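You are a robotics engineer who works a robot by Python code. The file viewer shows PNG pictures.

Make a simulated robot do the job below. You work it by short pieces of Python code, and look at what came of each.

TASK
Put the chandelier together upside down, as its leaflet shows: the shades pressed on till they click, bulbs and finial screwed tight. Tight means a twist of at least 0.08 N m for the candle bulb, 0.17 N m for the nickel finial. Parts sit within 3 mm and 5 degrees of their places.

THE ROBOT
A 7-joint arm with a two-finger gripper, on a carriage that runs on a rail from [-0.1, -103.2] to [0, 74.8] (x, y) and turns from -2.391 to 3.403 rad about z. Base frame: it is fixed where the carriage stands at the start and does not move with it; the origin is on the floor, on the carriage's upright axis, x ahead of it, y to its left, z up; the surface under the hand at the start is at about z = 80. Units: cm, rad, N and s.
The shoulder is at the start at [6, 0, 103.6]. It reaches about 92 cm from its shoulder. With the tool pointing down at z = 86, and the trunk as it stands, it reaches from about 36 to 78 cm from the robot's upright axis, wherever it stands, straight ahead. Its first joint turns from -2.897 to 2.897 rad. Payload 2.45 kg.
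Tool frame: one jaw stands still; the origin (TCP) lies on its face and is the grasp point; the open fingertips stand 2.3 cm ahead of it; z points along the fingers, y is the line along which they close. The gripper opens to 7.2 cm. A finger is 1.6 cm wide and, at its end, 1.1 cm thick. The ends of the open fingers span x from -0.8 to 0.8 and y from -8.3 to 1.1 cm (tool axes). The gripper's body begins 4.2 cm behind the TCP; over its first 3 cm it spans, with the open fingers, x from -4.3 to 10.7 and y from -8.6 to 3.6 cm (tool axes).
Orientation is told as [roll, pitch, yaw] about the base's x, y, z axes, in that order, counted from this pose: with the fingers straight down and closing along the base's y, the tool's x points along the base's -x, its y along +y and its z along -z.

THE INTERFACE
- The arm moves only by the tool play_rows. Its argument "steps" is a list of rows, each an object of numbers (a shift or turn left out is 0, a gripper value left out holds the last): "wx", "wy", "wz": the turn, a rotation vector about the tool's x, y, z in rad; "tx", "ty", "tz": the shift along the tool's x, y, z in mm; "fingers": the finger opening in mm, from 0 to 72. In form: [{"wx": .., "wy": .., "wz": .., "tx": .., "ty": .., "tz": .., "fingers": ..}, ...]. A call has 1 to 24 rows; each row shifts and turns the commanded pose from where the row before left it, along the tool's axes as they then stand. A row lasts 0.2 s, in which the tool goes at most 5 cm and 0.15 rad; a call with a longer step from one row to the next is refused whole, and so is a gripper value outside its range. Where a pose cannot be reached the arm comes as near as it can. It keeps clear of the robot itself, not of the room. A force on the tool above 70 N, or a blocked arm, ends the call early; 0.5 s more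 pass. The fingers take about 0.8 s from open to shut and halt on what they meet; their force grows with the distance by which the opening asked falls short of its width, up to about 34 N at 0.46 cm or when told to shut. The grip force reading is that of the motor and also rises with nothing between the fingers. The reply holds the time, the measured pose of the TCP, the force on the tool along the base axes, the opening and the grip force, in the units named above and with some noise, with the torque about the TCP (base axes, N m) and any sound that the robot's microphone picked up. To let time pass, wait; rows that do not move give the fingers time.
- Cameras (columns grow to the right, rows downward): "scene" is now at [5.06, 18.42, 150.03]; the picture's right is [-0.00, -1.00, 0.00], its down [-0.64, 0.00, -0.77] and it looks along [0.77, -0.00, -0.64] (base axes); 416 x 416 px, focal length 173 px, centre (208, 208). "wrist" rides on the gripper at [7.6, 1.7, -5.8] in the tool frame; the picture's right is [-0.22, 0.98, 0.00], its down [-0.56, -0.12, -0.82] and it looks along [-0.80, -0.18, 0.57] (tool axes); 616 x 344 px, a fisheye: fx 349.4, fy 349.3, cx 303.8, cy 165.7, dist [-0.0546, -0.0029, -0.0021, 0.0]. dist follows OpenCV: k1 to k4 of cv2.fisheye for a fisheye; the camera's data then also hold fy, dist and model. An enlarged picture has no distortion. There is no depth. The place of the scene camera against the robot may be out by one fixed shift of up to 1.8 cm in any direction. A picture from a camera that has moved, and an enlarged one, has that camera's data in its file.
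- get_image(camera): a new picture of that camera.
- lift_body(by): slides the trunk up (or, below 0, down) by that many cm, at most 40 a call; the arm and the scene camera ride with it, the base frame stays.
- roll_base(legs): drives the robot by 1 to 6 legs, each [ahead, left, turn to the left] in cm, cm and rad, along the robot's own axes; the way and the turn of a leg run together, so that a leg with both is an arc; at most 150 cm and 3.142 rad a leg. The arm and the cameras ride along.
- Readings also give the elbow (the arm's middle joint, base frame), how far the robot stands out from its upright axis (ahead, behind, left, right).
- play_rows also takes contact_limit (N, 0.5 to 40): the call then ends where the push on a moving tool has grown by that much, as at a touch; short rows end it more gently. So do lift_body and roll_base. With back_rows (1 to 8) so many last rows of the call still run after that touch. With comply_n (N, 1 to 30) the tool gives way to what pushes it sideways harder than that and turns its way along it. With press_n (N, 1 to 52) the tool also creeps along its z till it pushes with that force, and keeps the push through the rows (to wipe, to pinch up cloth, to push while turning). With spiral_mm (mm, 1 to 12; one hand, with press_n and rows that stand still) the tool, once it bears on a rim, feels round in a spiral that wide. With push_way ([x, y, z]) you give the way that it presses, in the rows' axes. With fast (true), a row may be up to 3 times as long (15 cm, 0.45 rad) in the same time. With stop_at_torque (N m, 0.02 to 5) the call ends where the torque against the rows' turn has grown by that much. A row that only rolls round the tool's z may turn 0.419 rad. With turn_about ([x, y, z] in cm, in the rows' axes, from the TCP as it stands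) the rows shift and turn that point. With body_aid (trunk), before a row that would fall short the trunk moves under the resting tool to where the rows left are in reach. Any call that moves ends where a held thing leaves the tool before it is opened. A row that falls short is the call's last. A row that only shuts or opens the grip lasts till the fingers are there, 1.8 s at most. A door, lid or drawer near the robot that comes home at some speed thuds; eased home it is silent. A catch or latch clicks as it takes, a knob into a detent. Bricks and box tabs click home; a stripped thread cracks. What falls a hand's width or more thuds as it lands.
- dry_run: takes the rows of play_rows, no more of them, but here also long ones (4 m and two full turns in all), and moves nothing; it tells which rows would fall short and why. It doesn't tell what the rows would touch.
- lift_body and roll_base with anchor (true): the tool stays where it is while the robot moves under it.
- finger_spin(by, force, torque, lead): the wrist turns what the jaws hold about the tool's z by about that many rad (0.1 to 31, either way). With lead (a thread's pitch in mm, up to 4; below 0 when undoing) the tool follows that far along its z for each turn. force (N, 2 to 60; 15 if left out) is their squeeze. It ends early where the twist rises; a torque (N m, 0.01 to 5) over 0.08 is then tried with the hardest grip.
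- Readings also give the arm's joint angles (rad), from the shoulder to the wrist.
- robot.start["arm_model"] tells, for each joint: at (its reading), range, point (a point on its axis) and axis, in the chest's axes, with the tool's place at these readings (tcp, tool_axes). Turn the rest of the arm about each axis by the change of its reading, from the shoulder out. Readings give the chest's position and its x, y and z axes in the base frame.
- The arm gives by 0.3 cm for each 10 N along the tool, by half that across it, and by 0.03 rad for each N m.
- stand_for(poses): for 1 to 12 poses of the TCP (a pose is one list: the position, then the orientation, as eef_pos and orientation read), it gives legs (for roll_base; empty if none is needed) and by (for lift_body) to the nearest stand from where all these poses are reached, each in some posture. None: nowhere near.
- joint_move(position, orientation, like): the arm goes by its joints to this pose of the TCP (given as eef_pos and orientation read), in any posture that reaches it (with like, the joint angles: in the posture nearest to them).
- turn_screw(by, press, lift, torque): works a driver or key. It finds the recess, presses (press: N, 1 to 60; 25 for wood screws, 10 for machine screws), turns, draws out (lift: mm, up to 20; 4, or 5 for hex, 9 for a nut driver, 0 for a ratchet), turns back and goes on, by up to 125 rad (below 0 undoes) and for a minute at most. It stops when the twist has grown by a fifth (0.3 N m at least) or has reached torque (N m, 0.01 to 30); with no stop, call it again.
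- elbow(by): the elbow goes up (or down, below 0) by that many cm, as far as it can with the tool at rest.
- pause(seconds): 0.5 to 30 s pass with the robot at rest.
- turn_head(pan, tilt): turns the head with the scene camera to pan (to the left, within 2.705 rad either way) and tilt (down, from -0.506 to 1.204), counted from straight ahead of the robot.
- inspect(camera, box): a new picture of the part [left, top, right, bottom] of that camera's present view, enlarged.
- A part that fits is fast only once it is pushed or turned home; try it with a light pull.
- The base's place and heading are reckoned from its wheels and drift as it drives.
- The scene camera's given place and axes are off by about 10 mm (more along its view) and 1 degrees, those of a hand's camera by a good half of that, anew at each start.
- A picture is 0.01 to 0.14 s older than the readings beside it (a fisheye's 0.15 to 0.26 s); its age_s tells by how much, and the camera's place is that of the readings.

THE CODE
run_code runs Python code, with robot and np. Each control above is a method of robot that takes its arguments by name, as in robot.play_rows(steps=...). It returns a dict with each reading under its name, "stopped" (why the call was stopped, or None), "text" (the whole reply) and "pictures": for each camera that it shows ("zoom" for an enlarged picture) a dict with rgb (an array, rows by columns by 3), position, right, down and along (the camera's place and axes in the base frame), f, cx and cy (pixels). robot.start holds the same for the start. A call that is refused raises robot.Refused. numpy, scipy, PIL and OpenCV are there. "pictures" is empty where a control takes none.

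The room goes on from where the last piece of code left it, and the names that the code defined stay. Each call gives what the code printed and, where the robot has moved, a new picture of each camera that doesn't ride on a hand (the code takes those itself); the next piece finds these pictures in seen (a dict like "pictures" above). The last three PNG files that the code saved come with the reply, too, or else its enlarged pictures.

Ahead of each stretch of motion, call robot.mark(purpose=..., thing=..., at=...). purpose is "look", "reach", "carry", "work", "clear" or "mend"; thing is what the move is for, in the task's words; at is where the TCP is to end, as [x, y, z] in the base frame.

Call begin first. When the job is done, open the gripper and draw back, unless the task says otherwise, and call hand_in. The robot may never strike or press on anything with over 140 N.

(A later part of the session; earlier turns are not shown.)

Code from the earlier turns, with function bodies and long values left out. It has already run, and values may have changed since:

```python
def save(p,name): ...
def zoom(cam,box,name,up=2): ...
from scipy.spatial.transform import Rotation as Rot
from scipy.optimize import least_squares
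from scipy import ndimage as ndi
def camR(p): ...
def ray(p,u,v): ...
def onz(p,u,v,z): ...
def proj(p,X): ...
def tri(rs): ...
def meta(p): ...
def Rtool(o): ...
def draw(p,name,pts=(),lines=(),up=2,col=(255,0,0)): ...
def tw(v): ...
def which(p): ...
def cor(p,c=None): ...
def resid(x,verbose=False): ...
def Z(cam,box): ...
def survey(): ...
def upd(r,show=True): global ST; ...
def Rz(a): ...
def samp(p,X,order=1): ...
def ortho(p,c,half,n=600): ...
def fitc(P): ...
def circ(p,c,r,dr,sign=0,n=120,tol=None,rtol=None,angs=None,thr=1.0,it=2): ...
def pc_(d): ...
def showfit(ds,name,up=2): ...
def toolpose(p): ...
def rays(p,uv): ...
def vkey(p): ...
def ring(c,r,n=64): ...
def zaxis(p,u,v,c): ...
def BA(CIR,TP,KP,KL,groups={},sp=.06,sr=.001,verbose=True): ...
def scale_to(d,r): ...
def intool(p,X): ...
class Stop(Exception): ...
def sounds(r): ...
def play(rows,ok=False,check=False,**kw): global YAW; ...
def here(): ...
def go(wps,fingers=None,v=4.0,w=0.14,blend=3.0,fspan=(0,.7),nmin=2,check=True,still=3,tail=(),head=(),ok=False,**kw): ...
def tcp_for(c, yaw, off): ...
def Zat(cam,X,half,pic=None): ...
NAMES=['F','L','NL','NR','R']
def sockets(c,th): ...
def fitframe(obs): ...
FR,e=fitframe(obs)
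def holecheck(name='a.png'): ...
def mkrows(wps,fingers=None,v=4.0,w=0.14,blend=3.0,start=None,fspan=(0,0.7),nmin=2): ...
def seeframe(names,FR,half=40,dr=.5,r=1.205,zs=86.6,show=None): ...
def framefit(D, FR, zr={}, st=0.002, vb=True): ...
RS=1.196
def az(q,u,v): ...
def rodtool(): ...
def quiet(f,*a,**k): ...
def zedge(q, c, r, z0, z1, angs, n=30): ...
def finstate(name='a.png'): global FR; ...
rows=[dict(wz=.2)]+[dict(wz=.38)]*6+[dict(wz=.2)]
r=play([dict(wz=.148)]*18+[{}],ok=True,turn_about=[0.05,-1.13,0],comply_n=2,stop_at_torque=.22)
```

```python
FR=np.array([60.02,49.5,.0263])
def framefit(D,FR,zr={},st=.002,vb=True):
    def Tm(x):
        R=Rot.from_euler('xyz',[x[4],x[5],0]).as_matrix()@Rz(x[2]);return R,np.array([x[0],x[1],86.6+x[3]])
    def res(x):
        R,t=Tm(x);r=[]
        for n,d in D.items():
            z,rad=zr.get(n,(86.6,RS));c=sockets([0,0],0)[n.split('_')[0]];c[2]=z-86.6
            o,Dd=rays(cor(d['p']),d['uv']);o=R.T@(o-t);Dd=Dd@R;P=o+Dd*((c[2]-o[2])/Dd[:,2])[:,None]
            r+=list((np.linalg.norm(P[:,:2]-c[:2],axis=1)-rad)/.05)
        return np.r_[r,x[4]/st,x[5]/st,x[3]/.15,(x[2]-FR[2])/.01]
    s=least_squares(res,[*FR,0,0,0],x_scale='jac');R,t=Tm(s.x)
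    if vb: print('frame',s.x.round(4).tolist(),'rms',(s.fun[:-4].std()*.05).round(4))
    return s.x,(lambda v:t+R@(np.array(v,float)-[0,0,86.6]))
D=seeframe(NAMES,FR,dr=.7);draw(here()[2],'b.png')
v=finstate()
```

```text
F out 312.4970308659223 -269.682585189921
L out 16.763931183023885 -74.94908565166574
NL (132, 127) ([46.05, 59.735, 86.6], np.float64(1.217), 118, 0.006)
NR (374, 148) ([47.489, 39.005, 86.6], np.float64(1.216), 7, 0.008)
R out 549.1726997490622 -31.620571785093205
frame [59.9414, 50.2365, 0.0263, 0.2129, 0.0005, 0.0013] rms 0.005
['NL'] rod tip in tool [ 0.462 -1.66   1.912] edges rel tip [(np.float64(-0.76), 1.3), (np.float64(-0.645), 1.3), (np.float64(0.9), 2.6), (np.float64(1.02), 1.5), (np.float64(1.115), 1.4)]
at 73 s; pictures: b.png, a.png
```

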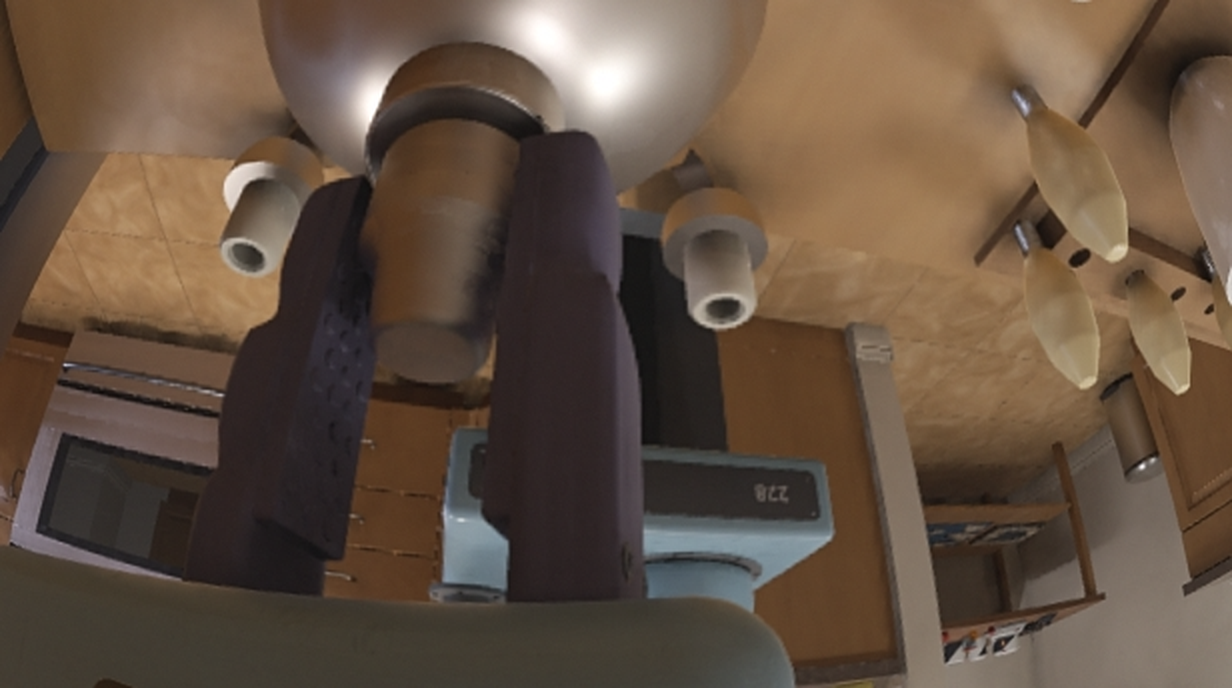

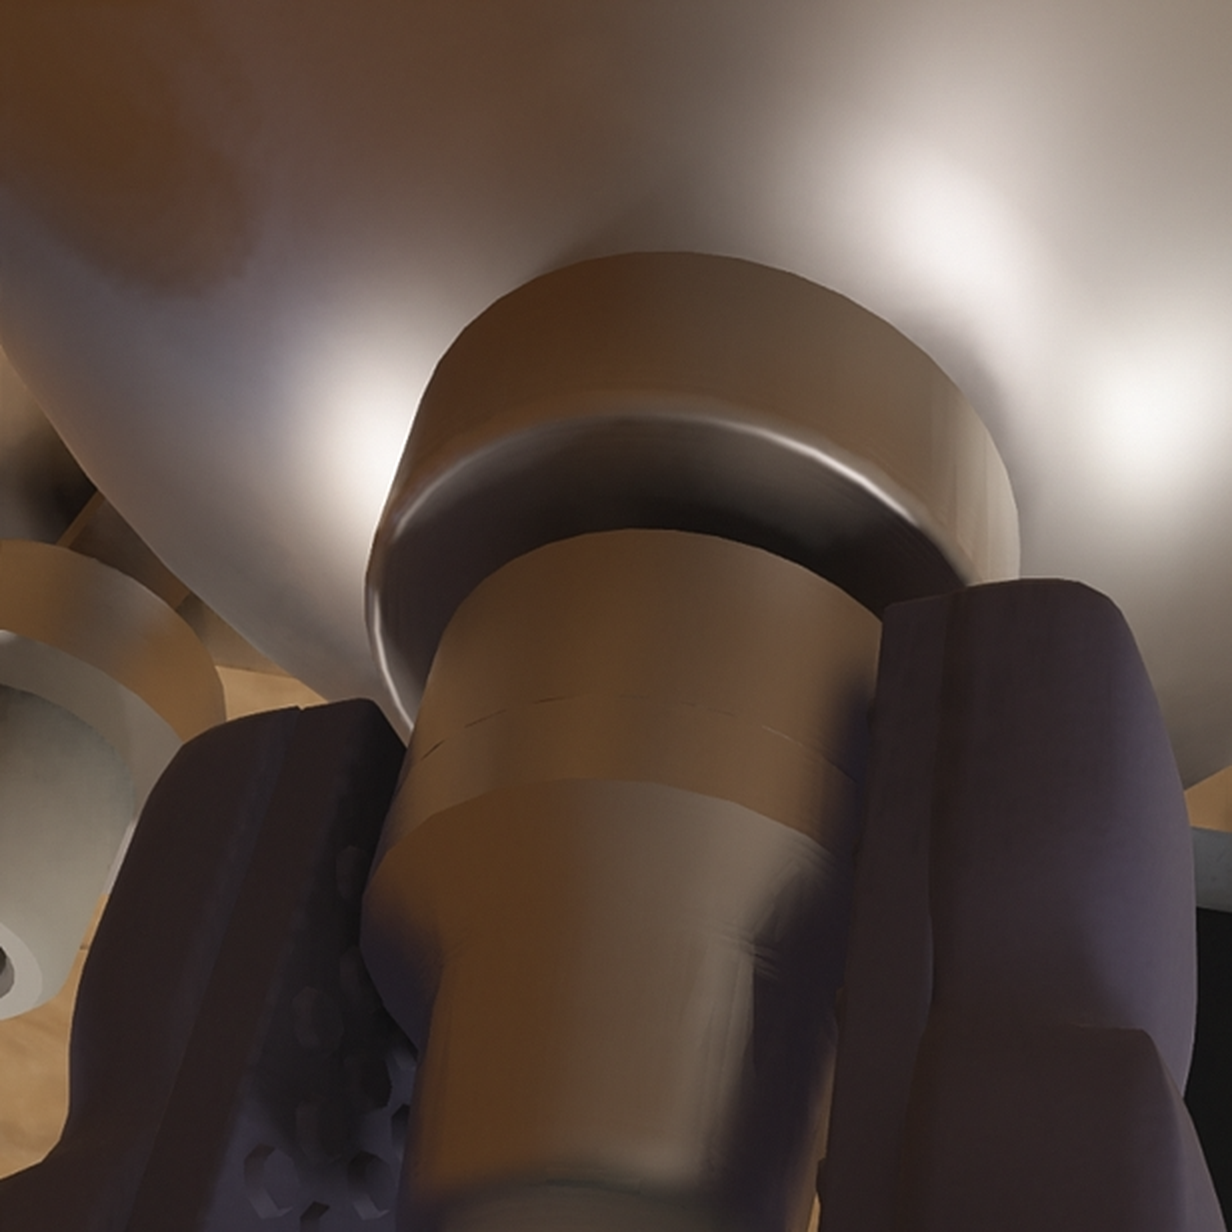

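```python
def circs(q,X,r,dr,step,nmin=70,rms=.01,**k):
    best=None
    for dx,dy in [(0,0),(1,0),(-1,0),(0,1),(0,-1),(1,1),(-1,-1),(1,-1),(-1,1)]:
        d=circ(q,np.array(X)+[dx*step,dy*step,0],r,dr,**k)
        if d is not None and (best is None or d['n']>best['n']): best=d
        if best is not None and best['n']>=nmin and best['rms']<rms: break
    return best
def seeframe(names,FR,half=45,dr=.5,r=1.205,zs=86.6):
    S=sockets(FR[:2],FR[2]);T,o,p=here();D={}
    for n in names:
        X=S[n].copy();X[2]=zs;u,v=proj(cor(p),X)[0]
        if not(-10<u<626 and -25<v<344): continue
        q=Zat('wrist',X,half,p);d=circs(q,X,r,dr,.7,sign=-1,rtol=.05*r);print(n,(round(u),round(v)),pc_(d))
        if d is not None: D[n]=d
    return D
FR=np.array([60.02,49.8,.0263]);v=finstate()
```

```text
frame [59.4808, 49.6916, -0.0164, 0.1808, -0.0015, 0.0022] rms 0.0052
['NL', 'NR'] rod tip in tool [-0.155 -1.341  1.941] edges rel tip [(np.float64(-0.98), 0.8), (np.float64(-0.79), 6.9), (np.float64(0.31), 0.7), (np.float64(0.34), 0.5), (np.float64(0.82), 2.2)]
at 73 s; pictures: a.png
```

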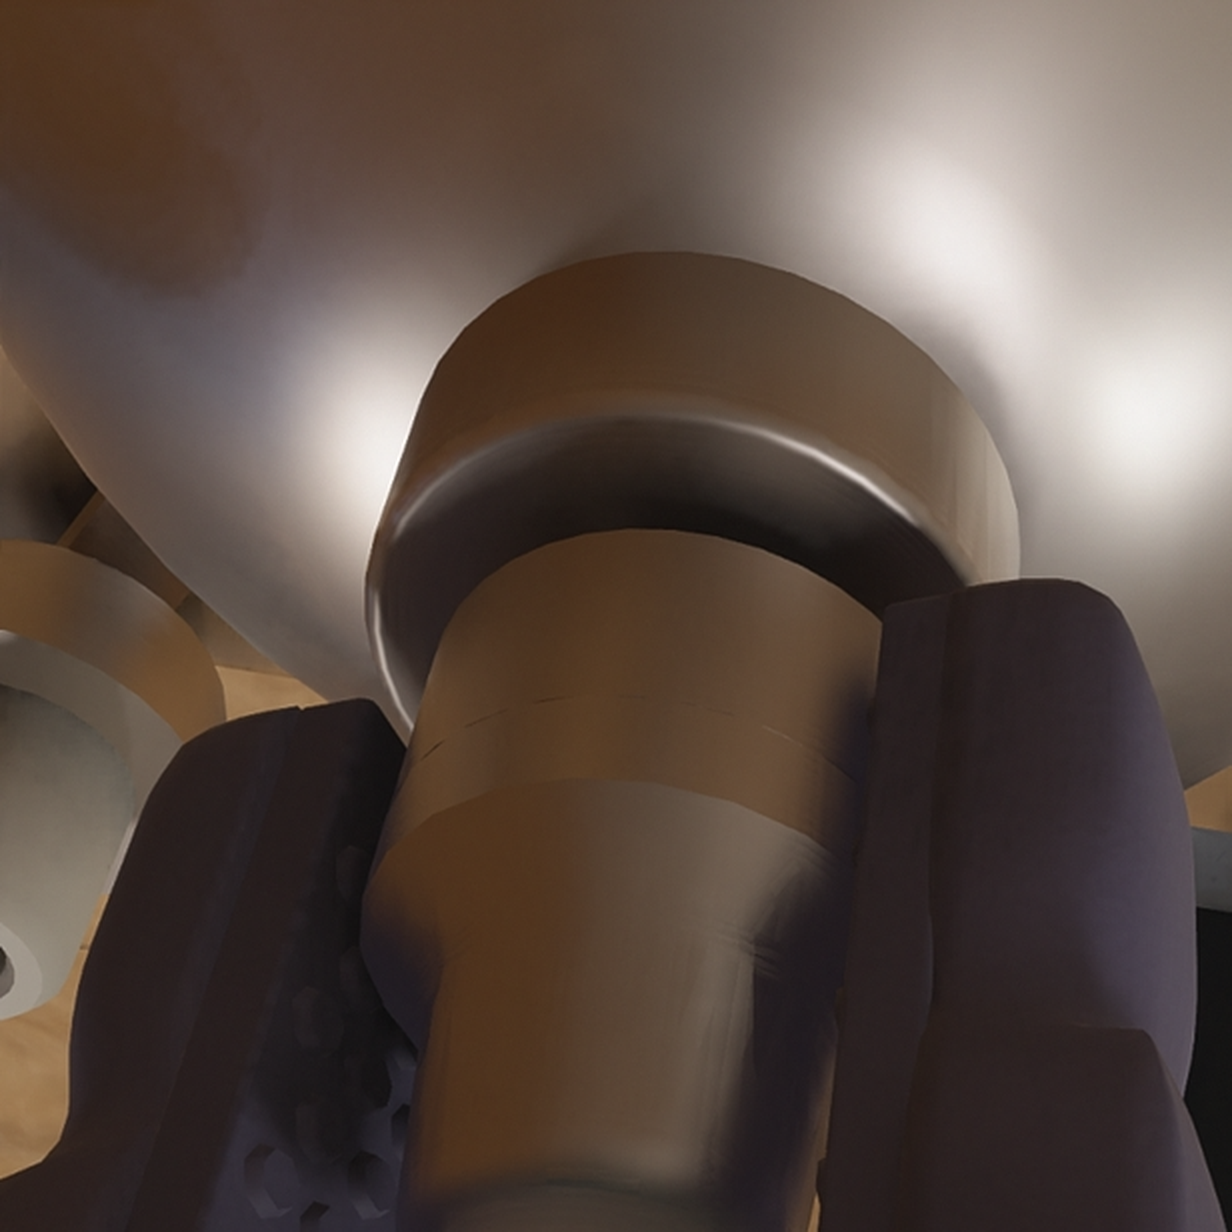

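```python
def backrows(ang,wmax=.3):
    n=2
    while True:
        k=np.minimum(np.arange(n)+1,n-np.arange(n));wt=np.minimum(1,k/2.5)
        if wt.sum()*wmax>=ang: break
        n+=1
    return [dict(wz=-float(a)) for a in wt/wt.sum()*ang]
play([dict(fingers=38),dict(ty=6)])
r=play(backrows(4.16)+[{}]*2,turn_about=[0.0,-1.76,0],fast=True)
T,o,p=here();print(T,o,r['joint angles']);v=finstate()
```

```text
stop: None | pos [60.33, 47.96, 98.19] ori [0.001, 0.002, -2.755] F [-0.2, 0.6, 0.3] T [-0.01, -0.03, 0.0] w 3.76 gf 0.2
stop: None | pos [58.06, 50.0, 98.08] ori [-0.005, -0.003, 1.405] F [-1.0, -0.1, -0.1] T [-0.04, 0.01, 0.0] w 3.76 gf 0.0
[58.178 49.961 98.204] [-0.005 -0.006  1.402] [-0.141, 0.696, 0.384, 1.566, -0.595, 1.093, -1.077]
frame [60.0366, 49.7318, 0.0266, 0.1556, -0.0004, -0.0018] rms 0.0042
['F', 'NL'] rod tip in tool [-0.075 -1.843  1.958] edges rel tip [(np.float64(-0.665), 15.7), (np.float64(0.435), 2.5), (np.float64(0.455), 2.1), (np.float64(0.94), 16.7), (np.float64(0.975), 1.5)]
at 78 s; pictures: scene, a.png
```

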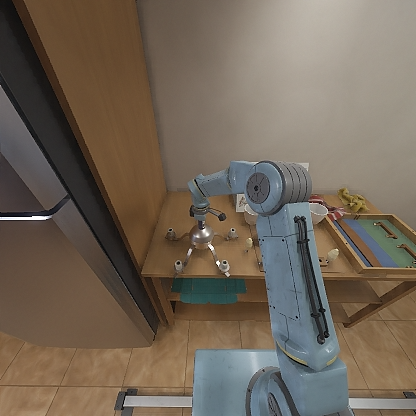

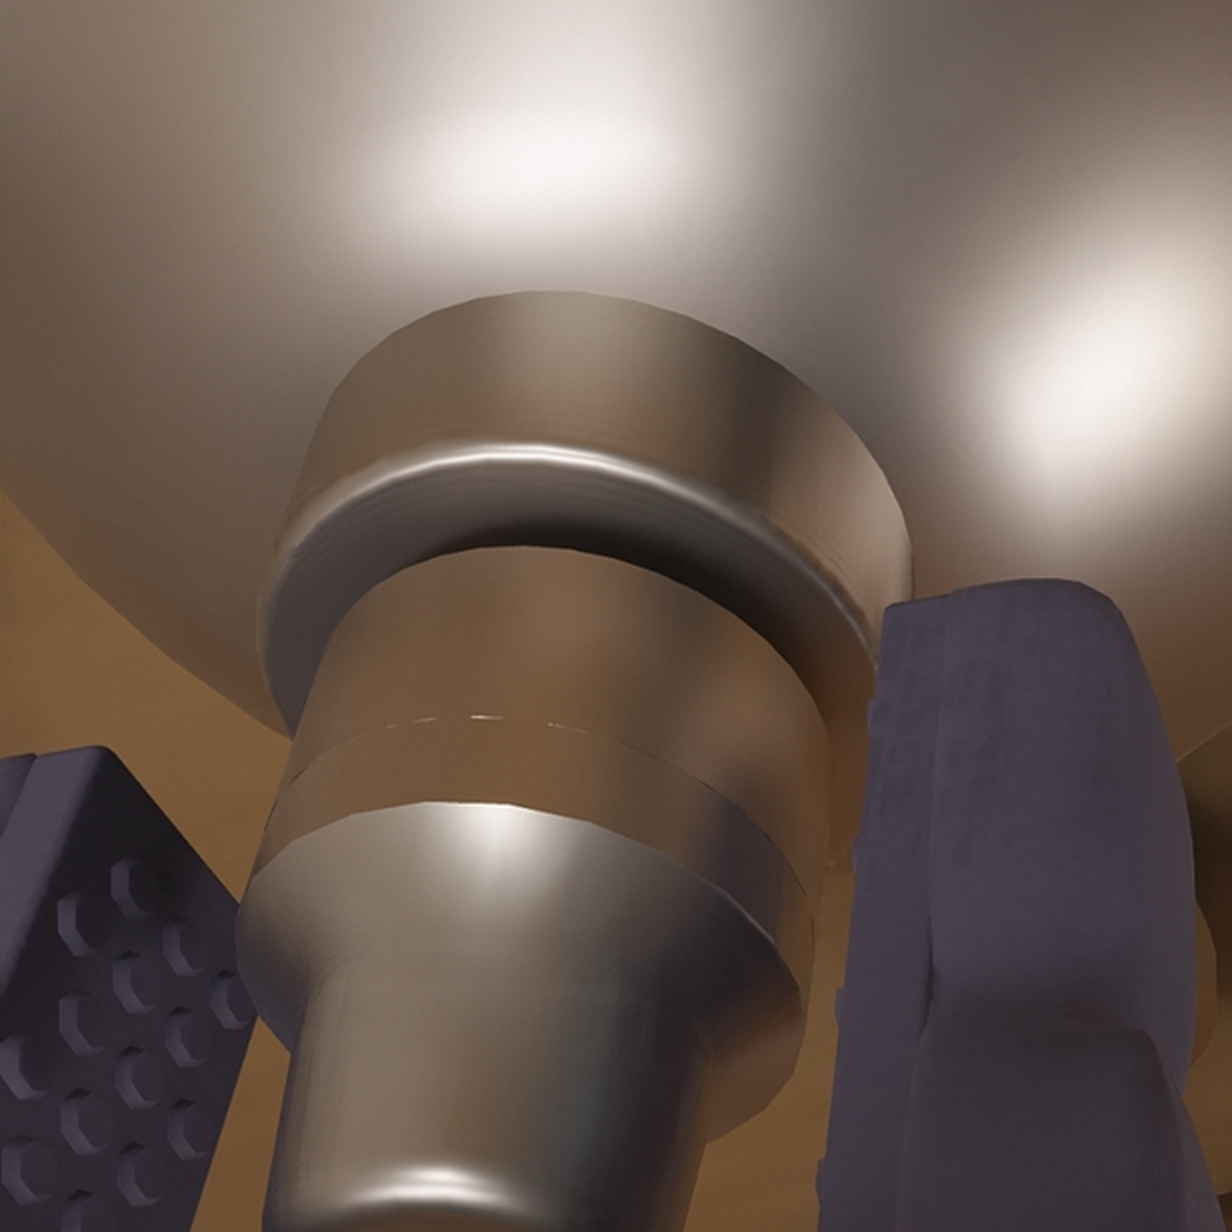

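```python
def fstroke(v,fing=23.0,n=24):
    dx,dy=(v[:2]-[-.1,-1.34])*10
    play([dict(tx=dx*.6,ty=dy*.6,fingers=30),dict(tx=dx*.4,ty=dy*.4),dict(fingers=fing)])
    return play([dict(wz=.148)]*n,ok=True,turn_about=[0.0,-1.15,0],comply_n=2,stop_at_torque=.12)
def fback(ang):
    play([dict(fingers=38),dict(ty=6)])
    r=play(backrows(ang)+[{}]*2,turn_about=[0.0,-1.76,0],fast=True);return finstate()
r=fstroke(v)
if not r['stopped']: v=fback(3.55)
```

```text
stop: None | pos [58.55, 50.02, 98.15] ori [-0.006, -0.007, 1.406] F [3.4, -0.3, 0.7] T [0.0, 0.0, -0.02] w 2.46 gf 12.9
stop: None | pos [60.79, 48.97, 98.05] ori [0.007, 0.004, -2.146] F [2.9, -1.9, 0.5] T [-0.01, -0.02, 0.02] w 2.46 gf 12.2
stop: None | pos [61.22, 48.85, 98.11] ori [0.005, 0.002, -2.149] F [-0.5, 0.3, 0.0] T [0.03, 0.01, -0.02] w 3.83 gf 0.0
stop: None | pos [58.18, 50.03, 98.2] ori [-0.008, -0.004, 1.406] F [0.8, -0.5, 0.2] T [0.01, 0.02, 0.0] w 3.83 gf 0.1
frame [59.8348, 49.8291, 0.0268, 0.1851, -0.0001, -0.0008] rms 0.0042
['F', 'NL'] rod tip in tool [-0.044 -1.791  2.063] edges rel tip [(np.float64(-0.885), 1.7), (np.float64(-0.735), 15.9), (np.float64(0.36), 2.3), (np.float64(0.385), 2.1), (np.float64(0.87), 16.0)]
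at 90 s; pictures: scene, a.png
```

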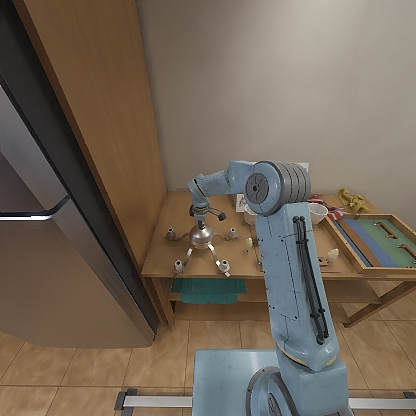

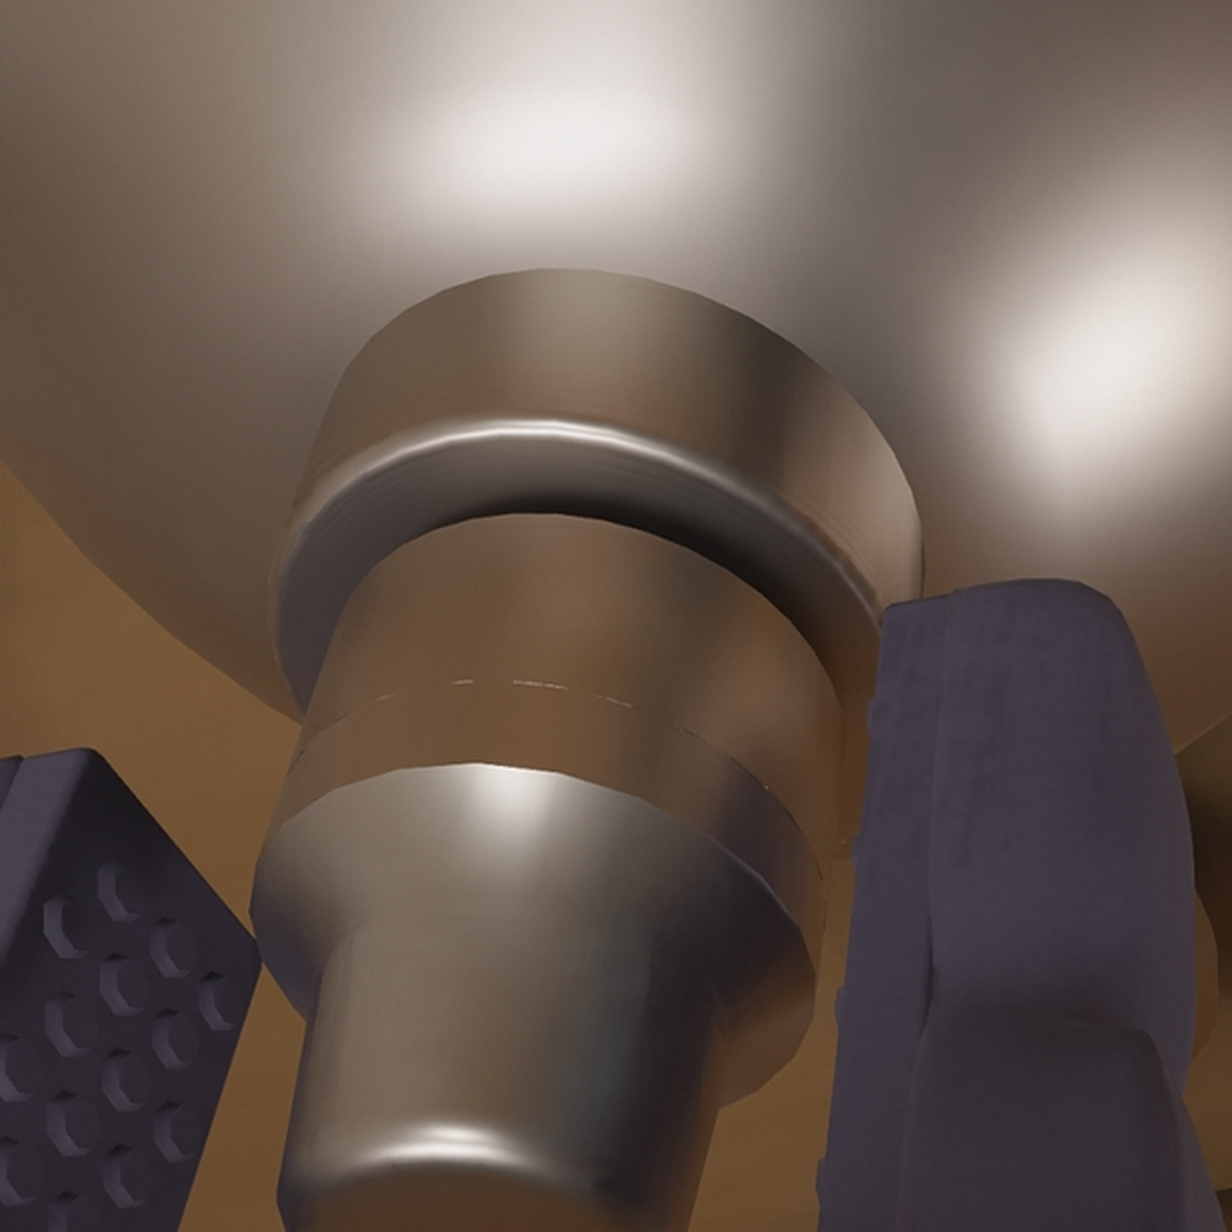

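```python
def fstroke(v,fing=23.0,n=24):
    dx,dy,dz=(v-[-.08,-1.28,1.85])*10
    play([dict(tx=dx*.6,ty=dy*.6,tz=dz,fingers=30),dict(tx=dx*.4,ty=dy*.4),dict(fingers=fing)])
    return play([dict(wz=.148)]*n,ok=True,turn_about=[0.0,-1.15,0],comply_n=2,stop_at_torque=.12)
for i in range(3):
    r=fstroke(v)
    if r['stopped']: break
    v=fback(3.55)
print(r['text'])
if r['stopped']: v=finstate()
```

```text
stop: None | pos [58.67, 49.93, 98.1] ori [-0.008, -0.004, 1.405] F [0.5, 0.2, -0.6] T [-0.02, 0.02, 0.02] w 2.38 gf 8.5
stop: None | pos [60.88, 49.01, 98.01] ori [0.007, 0.006, -2.144] F [3.7, 0.7, 0.5] T [0.01, 0.02, -0.05] w 2.38 gf 8.7
stop: None | pos [61.22, 48.75, 98.09] ori [0.005, 0.006, -2.144] F [-0.3, -0.7, 0.2] T [-0.04, 0.02, -0.03] w 3.79 gf 0.0
stop: None | pos [58.07, 50.03, 98.1] ori [-0.003, 0.0, 1.406] F [1.0, 0.9, 0.3] T [0.02, -0.03, 0.01] w 3.79 gf 0.0
frame [60.0178, 49.8625, 0.0289, 0.1183, -0.0002, -0.0009] rms 0.0043
['F', 'NL'] rod tip in tool [-0.079 -1.87   1.792] edges rel tip [(np.float64(-0.915), 2.1), (np.float64(-0.785), 14.6), (np.float64(0.31), 2.4), (np.float64(0.335), 2.0), (np.float64(0.825), 15.0)]
stop: None | pos [58.7, 49.98, 98.06] ori [-0.005, -0.003, 1.41] F [-0.2, 0.1, 0.3] T [0.04, 0.02, 0.05] w 2.44 gf 12.4
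stop: None | pos [60.88, 49.0, 98.06] ori [0.004, 0.007, -2.14] F [1.0, -0.6, 1.8] T [-0.05, -0.02, -0.02] w 2.38 gf 11.4
stop: None | pos [61.25, 48.77, 97.87] ori [0.004, 0.007, -2.138] F [0.2, -0.6, -0.1] T [-0.02, -0.02, 0.02] w 3.79 gf 0.0
stop: None | pos [58.18, 49.85, 98.0] ori [-0.003, -0.002, 1.413] F [0.1, 1.3, -0.3] T [0.0, -0.04, 0.04] w 3.79 gf 0.0
frame [60.0602, 49.6303, 0.0303, 0.0946, -0.0004, -0.001] rms 0.0045
['F', 'NL'] rod tip in tool [-0.01  -1.807  1.83 ] edges rel tip [(np.float64(-0.935), 2.3), (np.float64(-0.855), 2.6), (np.float64(-0.81), 13.7), (np.float64(0.28), 2.0), (np.float64(0.795), 15.5)]
stop: None | pos [58.51, 49.86, 98.05] ori [-0.003, -0.002, 1.413] F [0.5, -0.2, 0.7] T [0.02, 0.04, 0.01] w 2.46 gf 9.1
stop: None | pos [60.78, 49.08, 98.02] ori [0.009, 0.003, -2.137] F [5.1, -0.5, 0.6] T [0.01, 0.01, 0.0] w 2.42 gf 9.4
stop: None | pos [61.22, 48.63, 98.08] ori [0.009, 0.004, -2.134] F [-0.3, 0.2, 0.5] T [-0.01, 0.02, 0.01] w 3.79 gf 0.0
stop: None | pos [58.02, 50.04, 98.14] ori [-0.006, -0.002, 1.419] F [0.1, -0.1, 0.2] T [0.0, 0.03, -0.02] w 3.79 gf 0.2
frame [59.9812, 49.7643, 0.0262, 0.0641, -0.0002, -0.0003] rms 0.0042
['F', 'NL'] rod tip in tool [-0.018 -1.864  1.898] edges rel tip [(np.float64(-0.895), 3.0), (np.float64(-0.86), 11.1), (np.float64(0.235), 2.4), (np.float64(0.255), 2.1), (np.float64(0.745), 17.0)]
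time_s: 121.8
eef_pos: [60.78, 49.08, 98.02]
orientation: [0.009, 0.003, -2.137]
ft_force: [5.1, -0.5, 0.6]
ft_torque: [0.01, 0.01, 0.0]
grip_width: 2.42
finger_force: 9.4
joint angles: [-0.695, 0.784, -0.572, 1.47, 0.134, 1.192, 1.824]
elbow: [31.16, 46.84, 130.07]
joints allow a turn about the tool's z of: [2.618, -5.585]
trunk travel left (down, up): [-51.9, 7.1]
robot x, y, heading: [0.46, 28.89, 0.004]
stands out: [69.1, 22.8, 67.0, 153.0]
chest position: [0.02, 28.79, 103.58]
chest axes: [[1.0, 0.0, -0.0003], [0.0, 1.0, 0.0], [0.0003, 0.0, 1.0]]
head pan, tilt: [-0.003, 0.693]
at 127 s; pictures: scene, a.png
```

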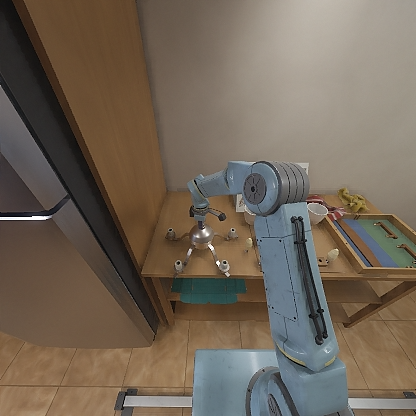

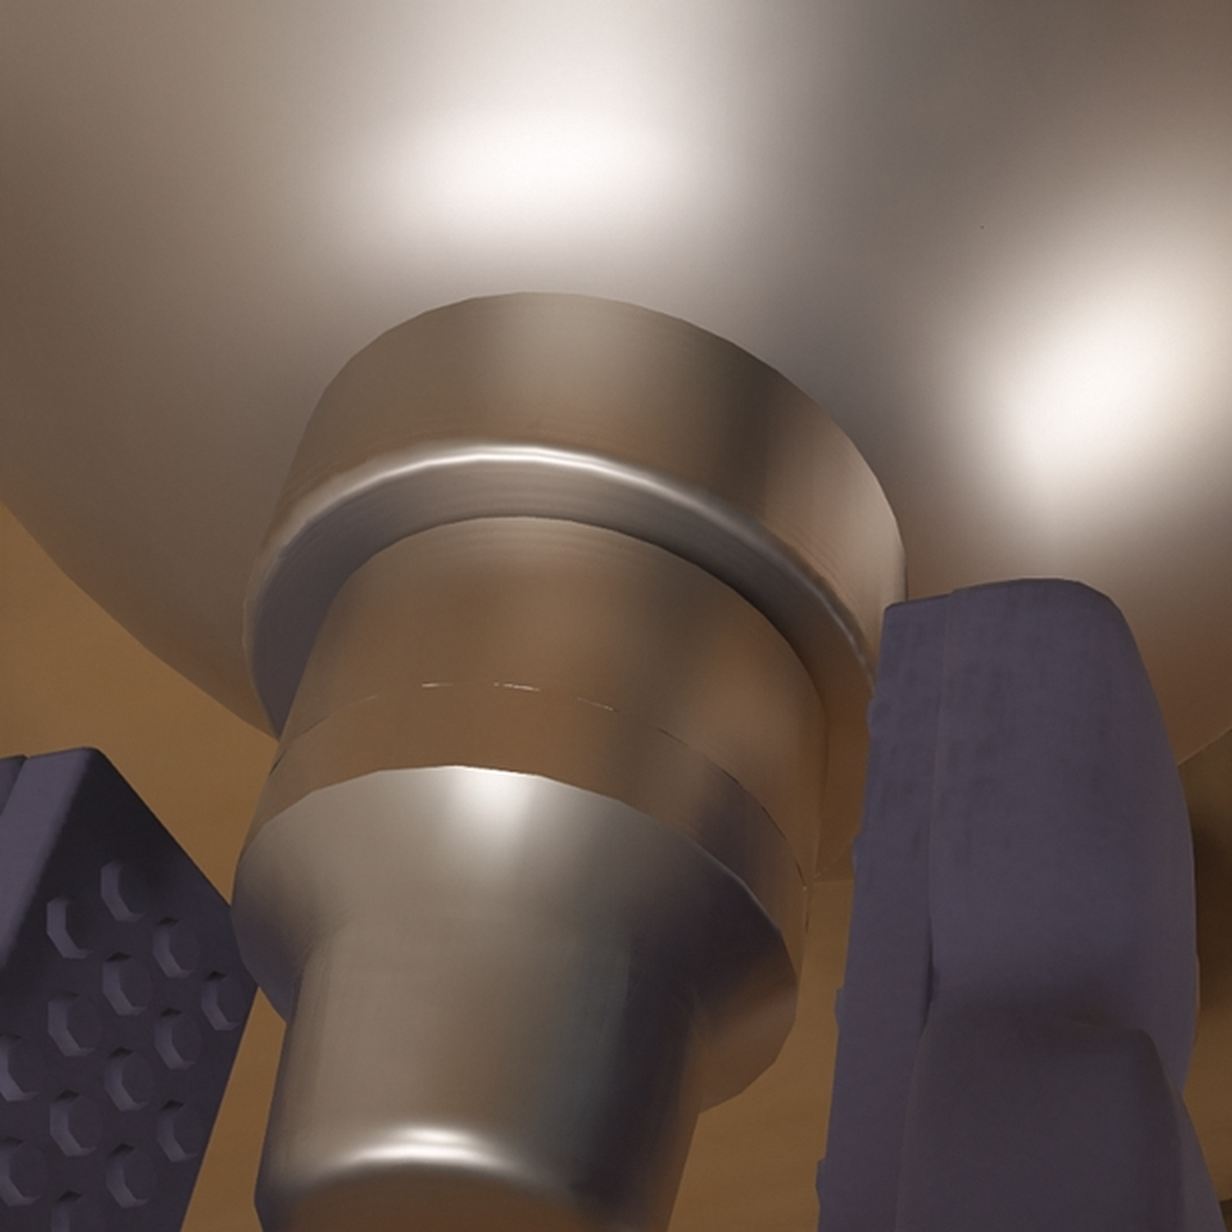

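```python
r=fstroke(v,fing=22.0);print(r['text']);v=finstate()
```

```text
stop: None | pos [58.52, 49.71, 98.08] ori [-0.006, -0.002, 1.417] F [-0.1, 1.0, 0.2] T [0.01, -0.03, -0.04] w 2.39 gf 15.8
stop: None | pos [60.76, 49.18, 98.0] ori [0.008, 0.006, -2.128] F [2.2, -1.9, 0.1] T [0.02, -0.01, 0.02] w 2.39 gf 16.3
time_s: 135.3
eef_pos: [60.76, 49.18, 98.0]
orientation: [0.008, 0.006, -2.128]
ft_force: [2.2, -1.9, 0.1]
ft_torque: [0.02, -0.01, 0.02]
grip_width: 2.39
finger_force: 16.3
joint angles: [-0.695, 0.785, -0.574, 1.471, 0.141, 1.192, 1.81]
elbow: [31.24, 47.2, 130.09]
joints allow a turn about the tool's z of: [2.618, -5.585]
trunk travel left (down, up): [-51.9, 7.1]
robot x, y, heading: [0.46, 28.89, 0.004]
stands out: [69.1, 22.8, 67.0, 153.0]
chest position: [0.02, 28.78, 103.58]
chest axes: [[1.0, 0.0, -0.0003], [0.0, 1.0, 0.0001], [0.0003, -0.0001, 1.0]]
head pan, tilt: [-0.003, 0.693]
frame [59.5708, 49.6075, 0.0041, 0.2192, 0.0003, 0.0007] rms 0.0044
['NL', 'R'] rod tip in tool [-0.172 -1.331  1.768] edges rel tip [(np.float64(-0.99), 0.8), (np.float64(-0.95), 2.4), (np.float64(0.175), 0.8), (np.float64(0.66), 1.5), (np.float64(0.68), 1.4)]
at 135 s; pictures: scene, a.png
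```

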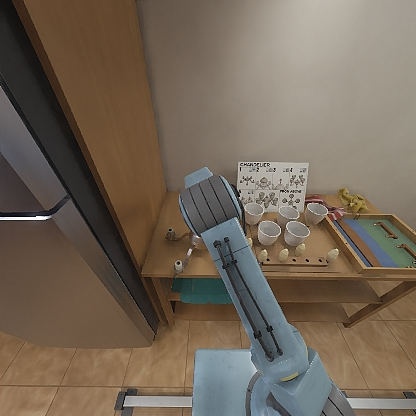

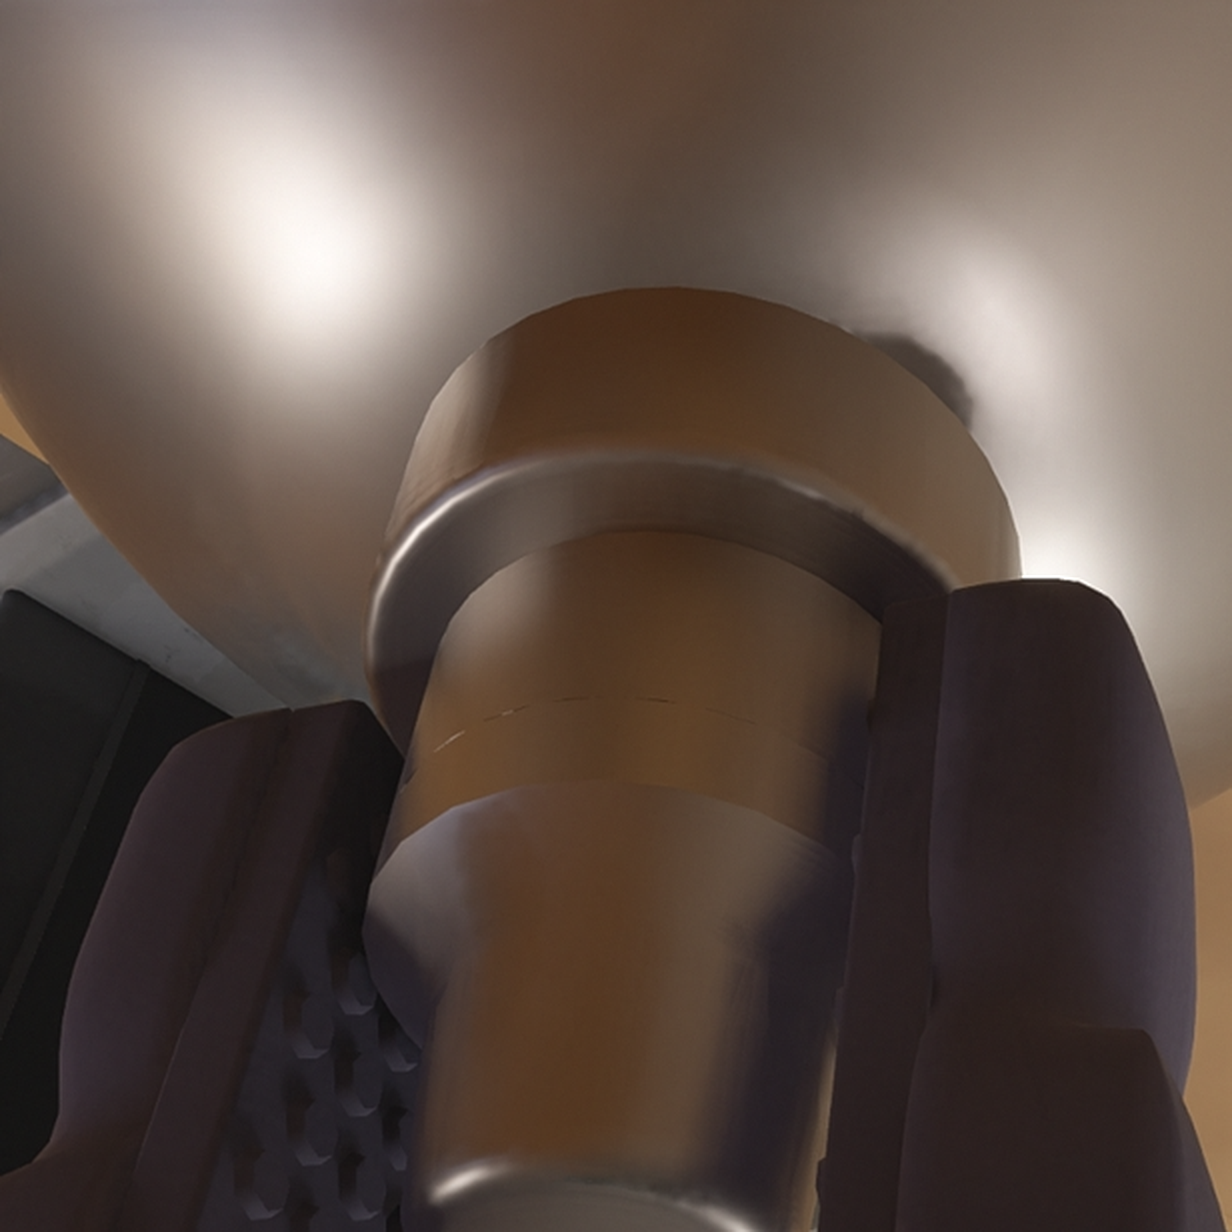

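```python
FR[2]=.027
v=fback(3.55);r=fstroke(v,fing=22.0);print(r['text']);v=finstate('b.png')
```

```text
stop: None | pos [61.24, 48.77, 98.12] ori [0.007, 0.006, -2.122] F [-0.8, -0.6, 0.7] T [-0.04, 0.0, 0.01] w 3.78 gf 0.1
stop: None | pos [58.13, 49.89, 98.05] ori [-0.005, -0.005, 1.429] F [0.7, -1.1, 0.1] T [-0.02, -0.01, 0.0] w 3.78 gf 0.1
frame [59.8012, 49.7396, 0.0244, 0.1485, -0.0001, -0.0003] rms 0.004
['F', 'NL'] rod tip in tool [-0.039 -1.825  1.868] edges rel tip [(np.float64(-0.95), 2.3), (np.float64(-0.91), 4.4), (np.float64(0.18), 3.0), (np.float64(0.205), 2.4), (np.float64(0.69), 16.9)]
stop: None | pos [58.63, 49.94, 98.03] ori [-0.005, -0.005, 1.429] F [0.1, 0.3, 0.2] T [0.07, 0.04, 0.02] w 2.4 gf 15.8
stop: None | pos [60.68, 48.95, 97.87] ori [0.004, 0.001, -2.126] F [-0.9, -2.9, 0.6] T [-0.02, -0.03, 0.05] w 2.4 gf 16.1
time_s: 149.4
eef_pos: [60.68, 48.95, 97.87]
orientation: [0.004, 0.001, -2.126]
ft_force: [-0.9, -2.9, 0.6]
ft_torque: [-0.02, -0.03, 0.05]
grip_width: 2.4
finger_force: 16.1
joint angles: [-0.696, 0.789, -0.579, 1.466, 0.136, 1.203, 1.805]
elbow: [31.18, 46.97, 130.08]
joints allow a turn about the tool's z of: [2.618, -5.585]
trunk travel left (down, up): [-51.9, 7.1]
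robot x, y, heading: [0.46, 28.89, 0.004]
stands out: [69.1, 22.8, 67.0, 153.0]
chest position: [-0.01, 28.77, 103.58]
chest axes: [[1.0, 0.0001, 0.0001], [-0.0001, 1.0, 0.0002], [-0.0001, -0.0002, 1.0]]
head pan, tilt: [-0.003, 0.693]
frame [59.5572, 49.5178, 0.012, 0.0485, -0.0001, 0.0002] rms 0.0042
['NL', 'R'] rod tip in tool [-0.087 -1.303  1.774] edges rel tip [(np.float64(-1.0), 2.9), (np.float64(0.09), 0.8), (np.float64(0.115), 1.0), (np.float64(0.605), 2.2), (np.float64(0.645), 0.6)]
at 149 s; pictures: scene, a.png, b.png
```

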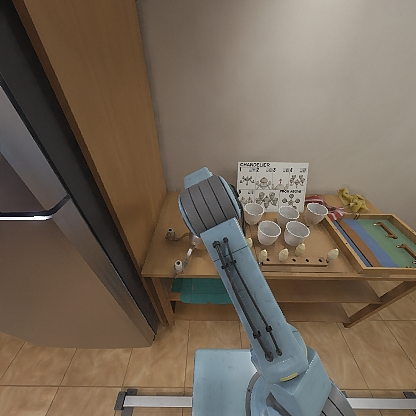

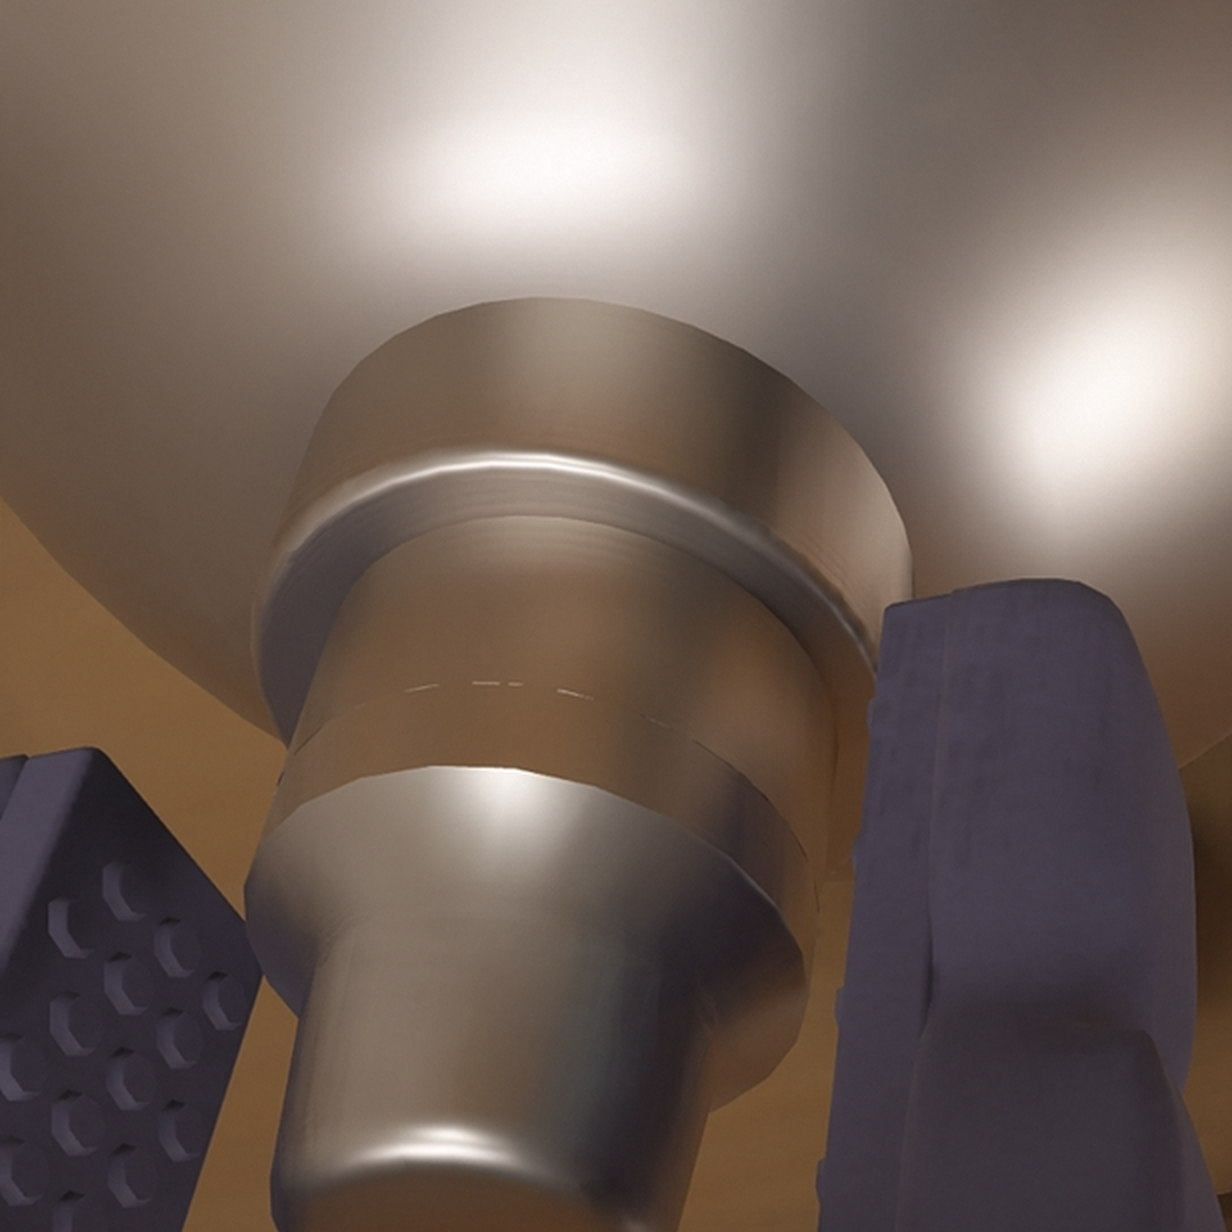

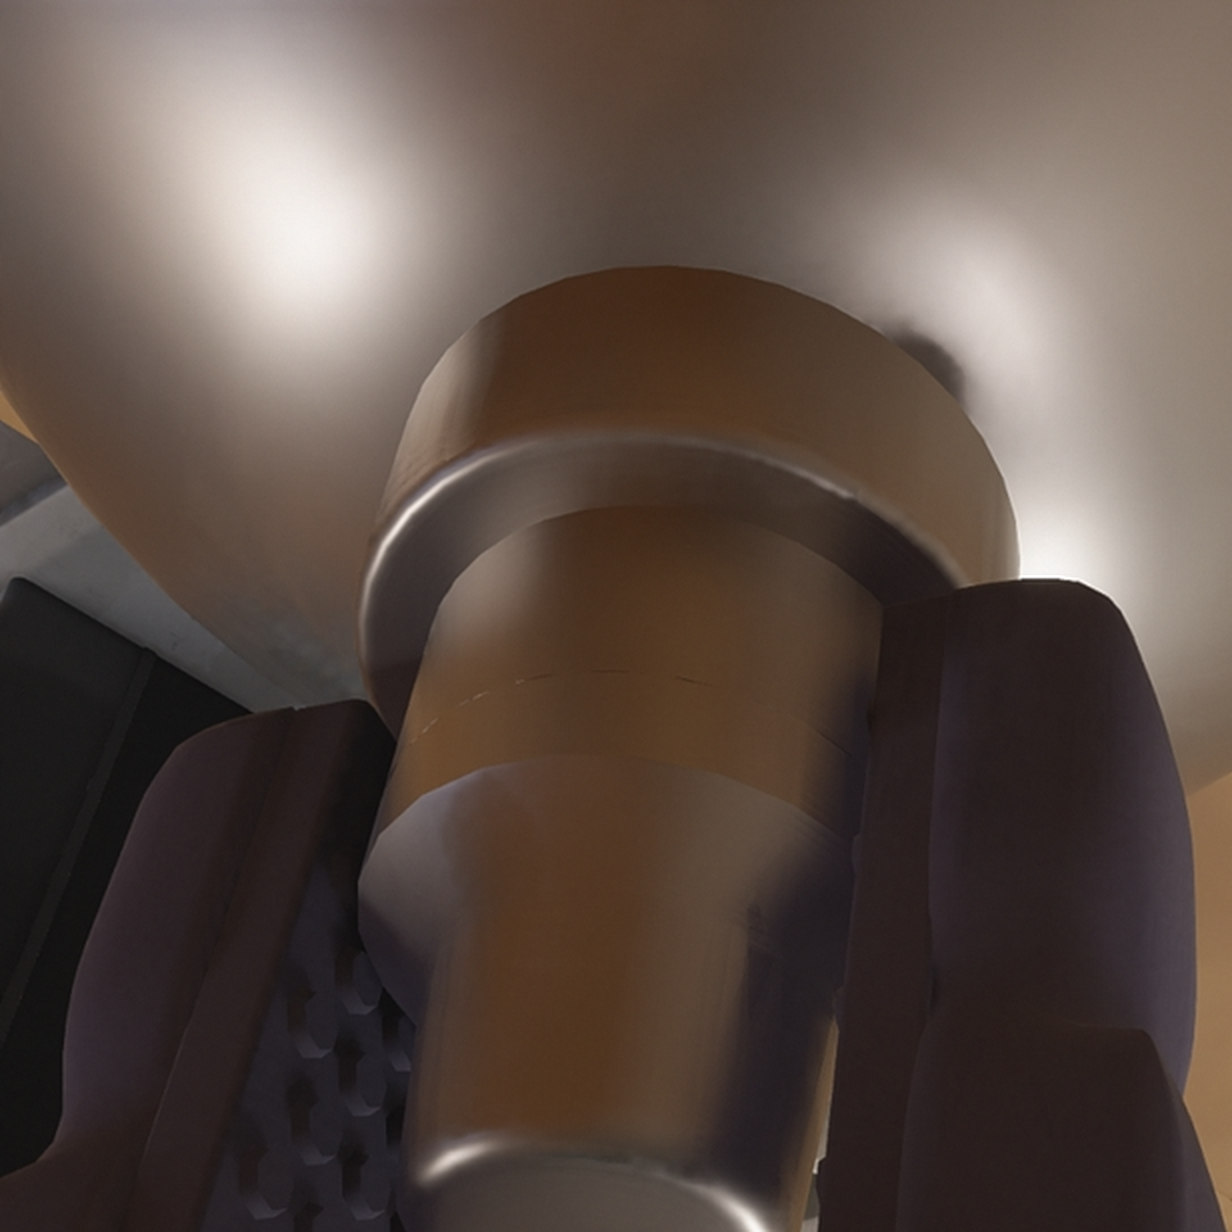

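```python
FR[2]=.027
v=fback(3.55);r=fstroke(v,fing=22.0);print(r['text']);v=finstate('b.png')
```

```text
stop: None | pos [61.26, 48.86, 97.92] ori [0.001, 0.006, -2.126] F [0.5, 0.2, 0.2] T [-0.02, -0.04, 0.03] w 3.8 gf 0.0
stop: None | pos [58.05, 49.84, 98.05] ori [-0.001, 0.001, 1.426] F [0.0, 0.5, -0.4] T [0.0, 0.03, -0.03] w 3.8 gf 0.0
frame [59.9358, 49.7647, 0.0247, 0.2398, -0.0001, -0.0008] rms 0.0046
['F', 'NL'] rod tip in tool [-0.121 -1.818  1.834] edges rel tip [(np.float64(-0.99), 2.2), (np.float64(-0.94), 0.9), (np.float64(0.105), 3.1), (np.float64(0.13), 2.4), (np.float64(0.615), 15.5)]
stop: None | pos [58.57, 49.88, 98.09] ori [-0.001, 0.001, 1.428] F [-0.3, 0.9, 0.5] T [-0.01, 0.0, -0.02] w 2.4 gf 19.1
stop: stopped in row 5: the torque grew by the amount asked; the commanded pose is now the measured one | pos [58.83, 50.39, 97.99] ori [0.001, -0.004, 0.906] F [0.4, 1.5, 0.5] T [-0.04, -0.04, -0.1] w 2.4 gf 17.2
time_s: 157.0
eef_pos: [58.83, 50.39, 97.99]
orientation: [0.001, -0.004, 0.906]
ft_force: [0.4, 1.5, 0.5]
ft_torque: [-0.04, -0.04, -0.1]
grip_width: 2.4
finger_force: 17.2
joint angles: [-0.25, 0.696, 0.22, 1.527, -0.468, 1.094, -0.682]
elbow: [33.74, 36.71, 132.37]
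joints allow a turn about the tool's z of: [5.585, -2.618]
trunk travel left (down, up): [-51.9, 7.1]
robot x, y, heading: [0.46, 28.89, 0.004]
stands out: [66.2, 22.8, 67.0, 153.0]
chest position: [-0.01, 28.8, 103.58]
chest axes: [[1.0, 0.0, 0.0], [0.0, 1.0, 0.0], [0.0, 0.0, 1.0]]
head pan, tilt: [-0.003, 0.693]
stopped in row 5: the torque grew by the amount asked; the commanded pose is now the measured one
frame [60.0027, 49.8004, 0.0247, 0.1042, 0.0004, -0.0002] rms 0.0044
['L'] rod tip in tool [-0.198 -1.216  1.872] edges rel tip [(np.float64(-0.94), 1.9), (np.float64(0.115), 1.4), (np.float64(0.61), 6.8), (np.float64(0.725), 2.1), (np.float64(0.75), 1.8)]
at 157 s; pictures: scene, a.png, b.png
```

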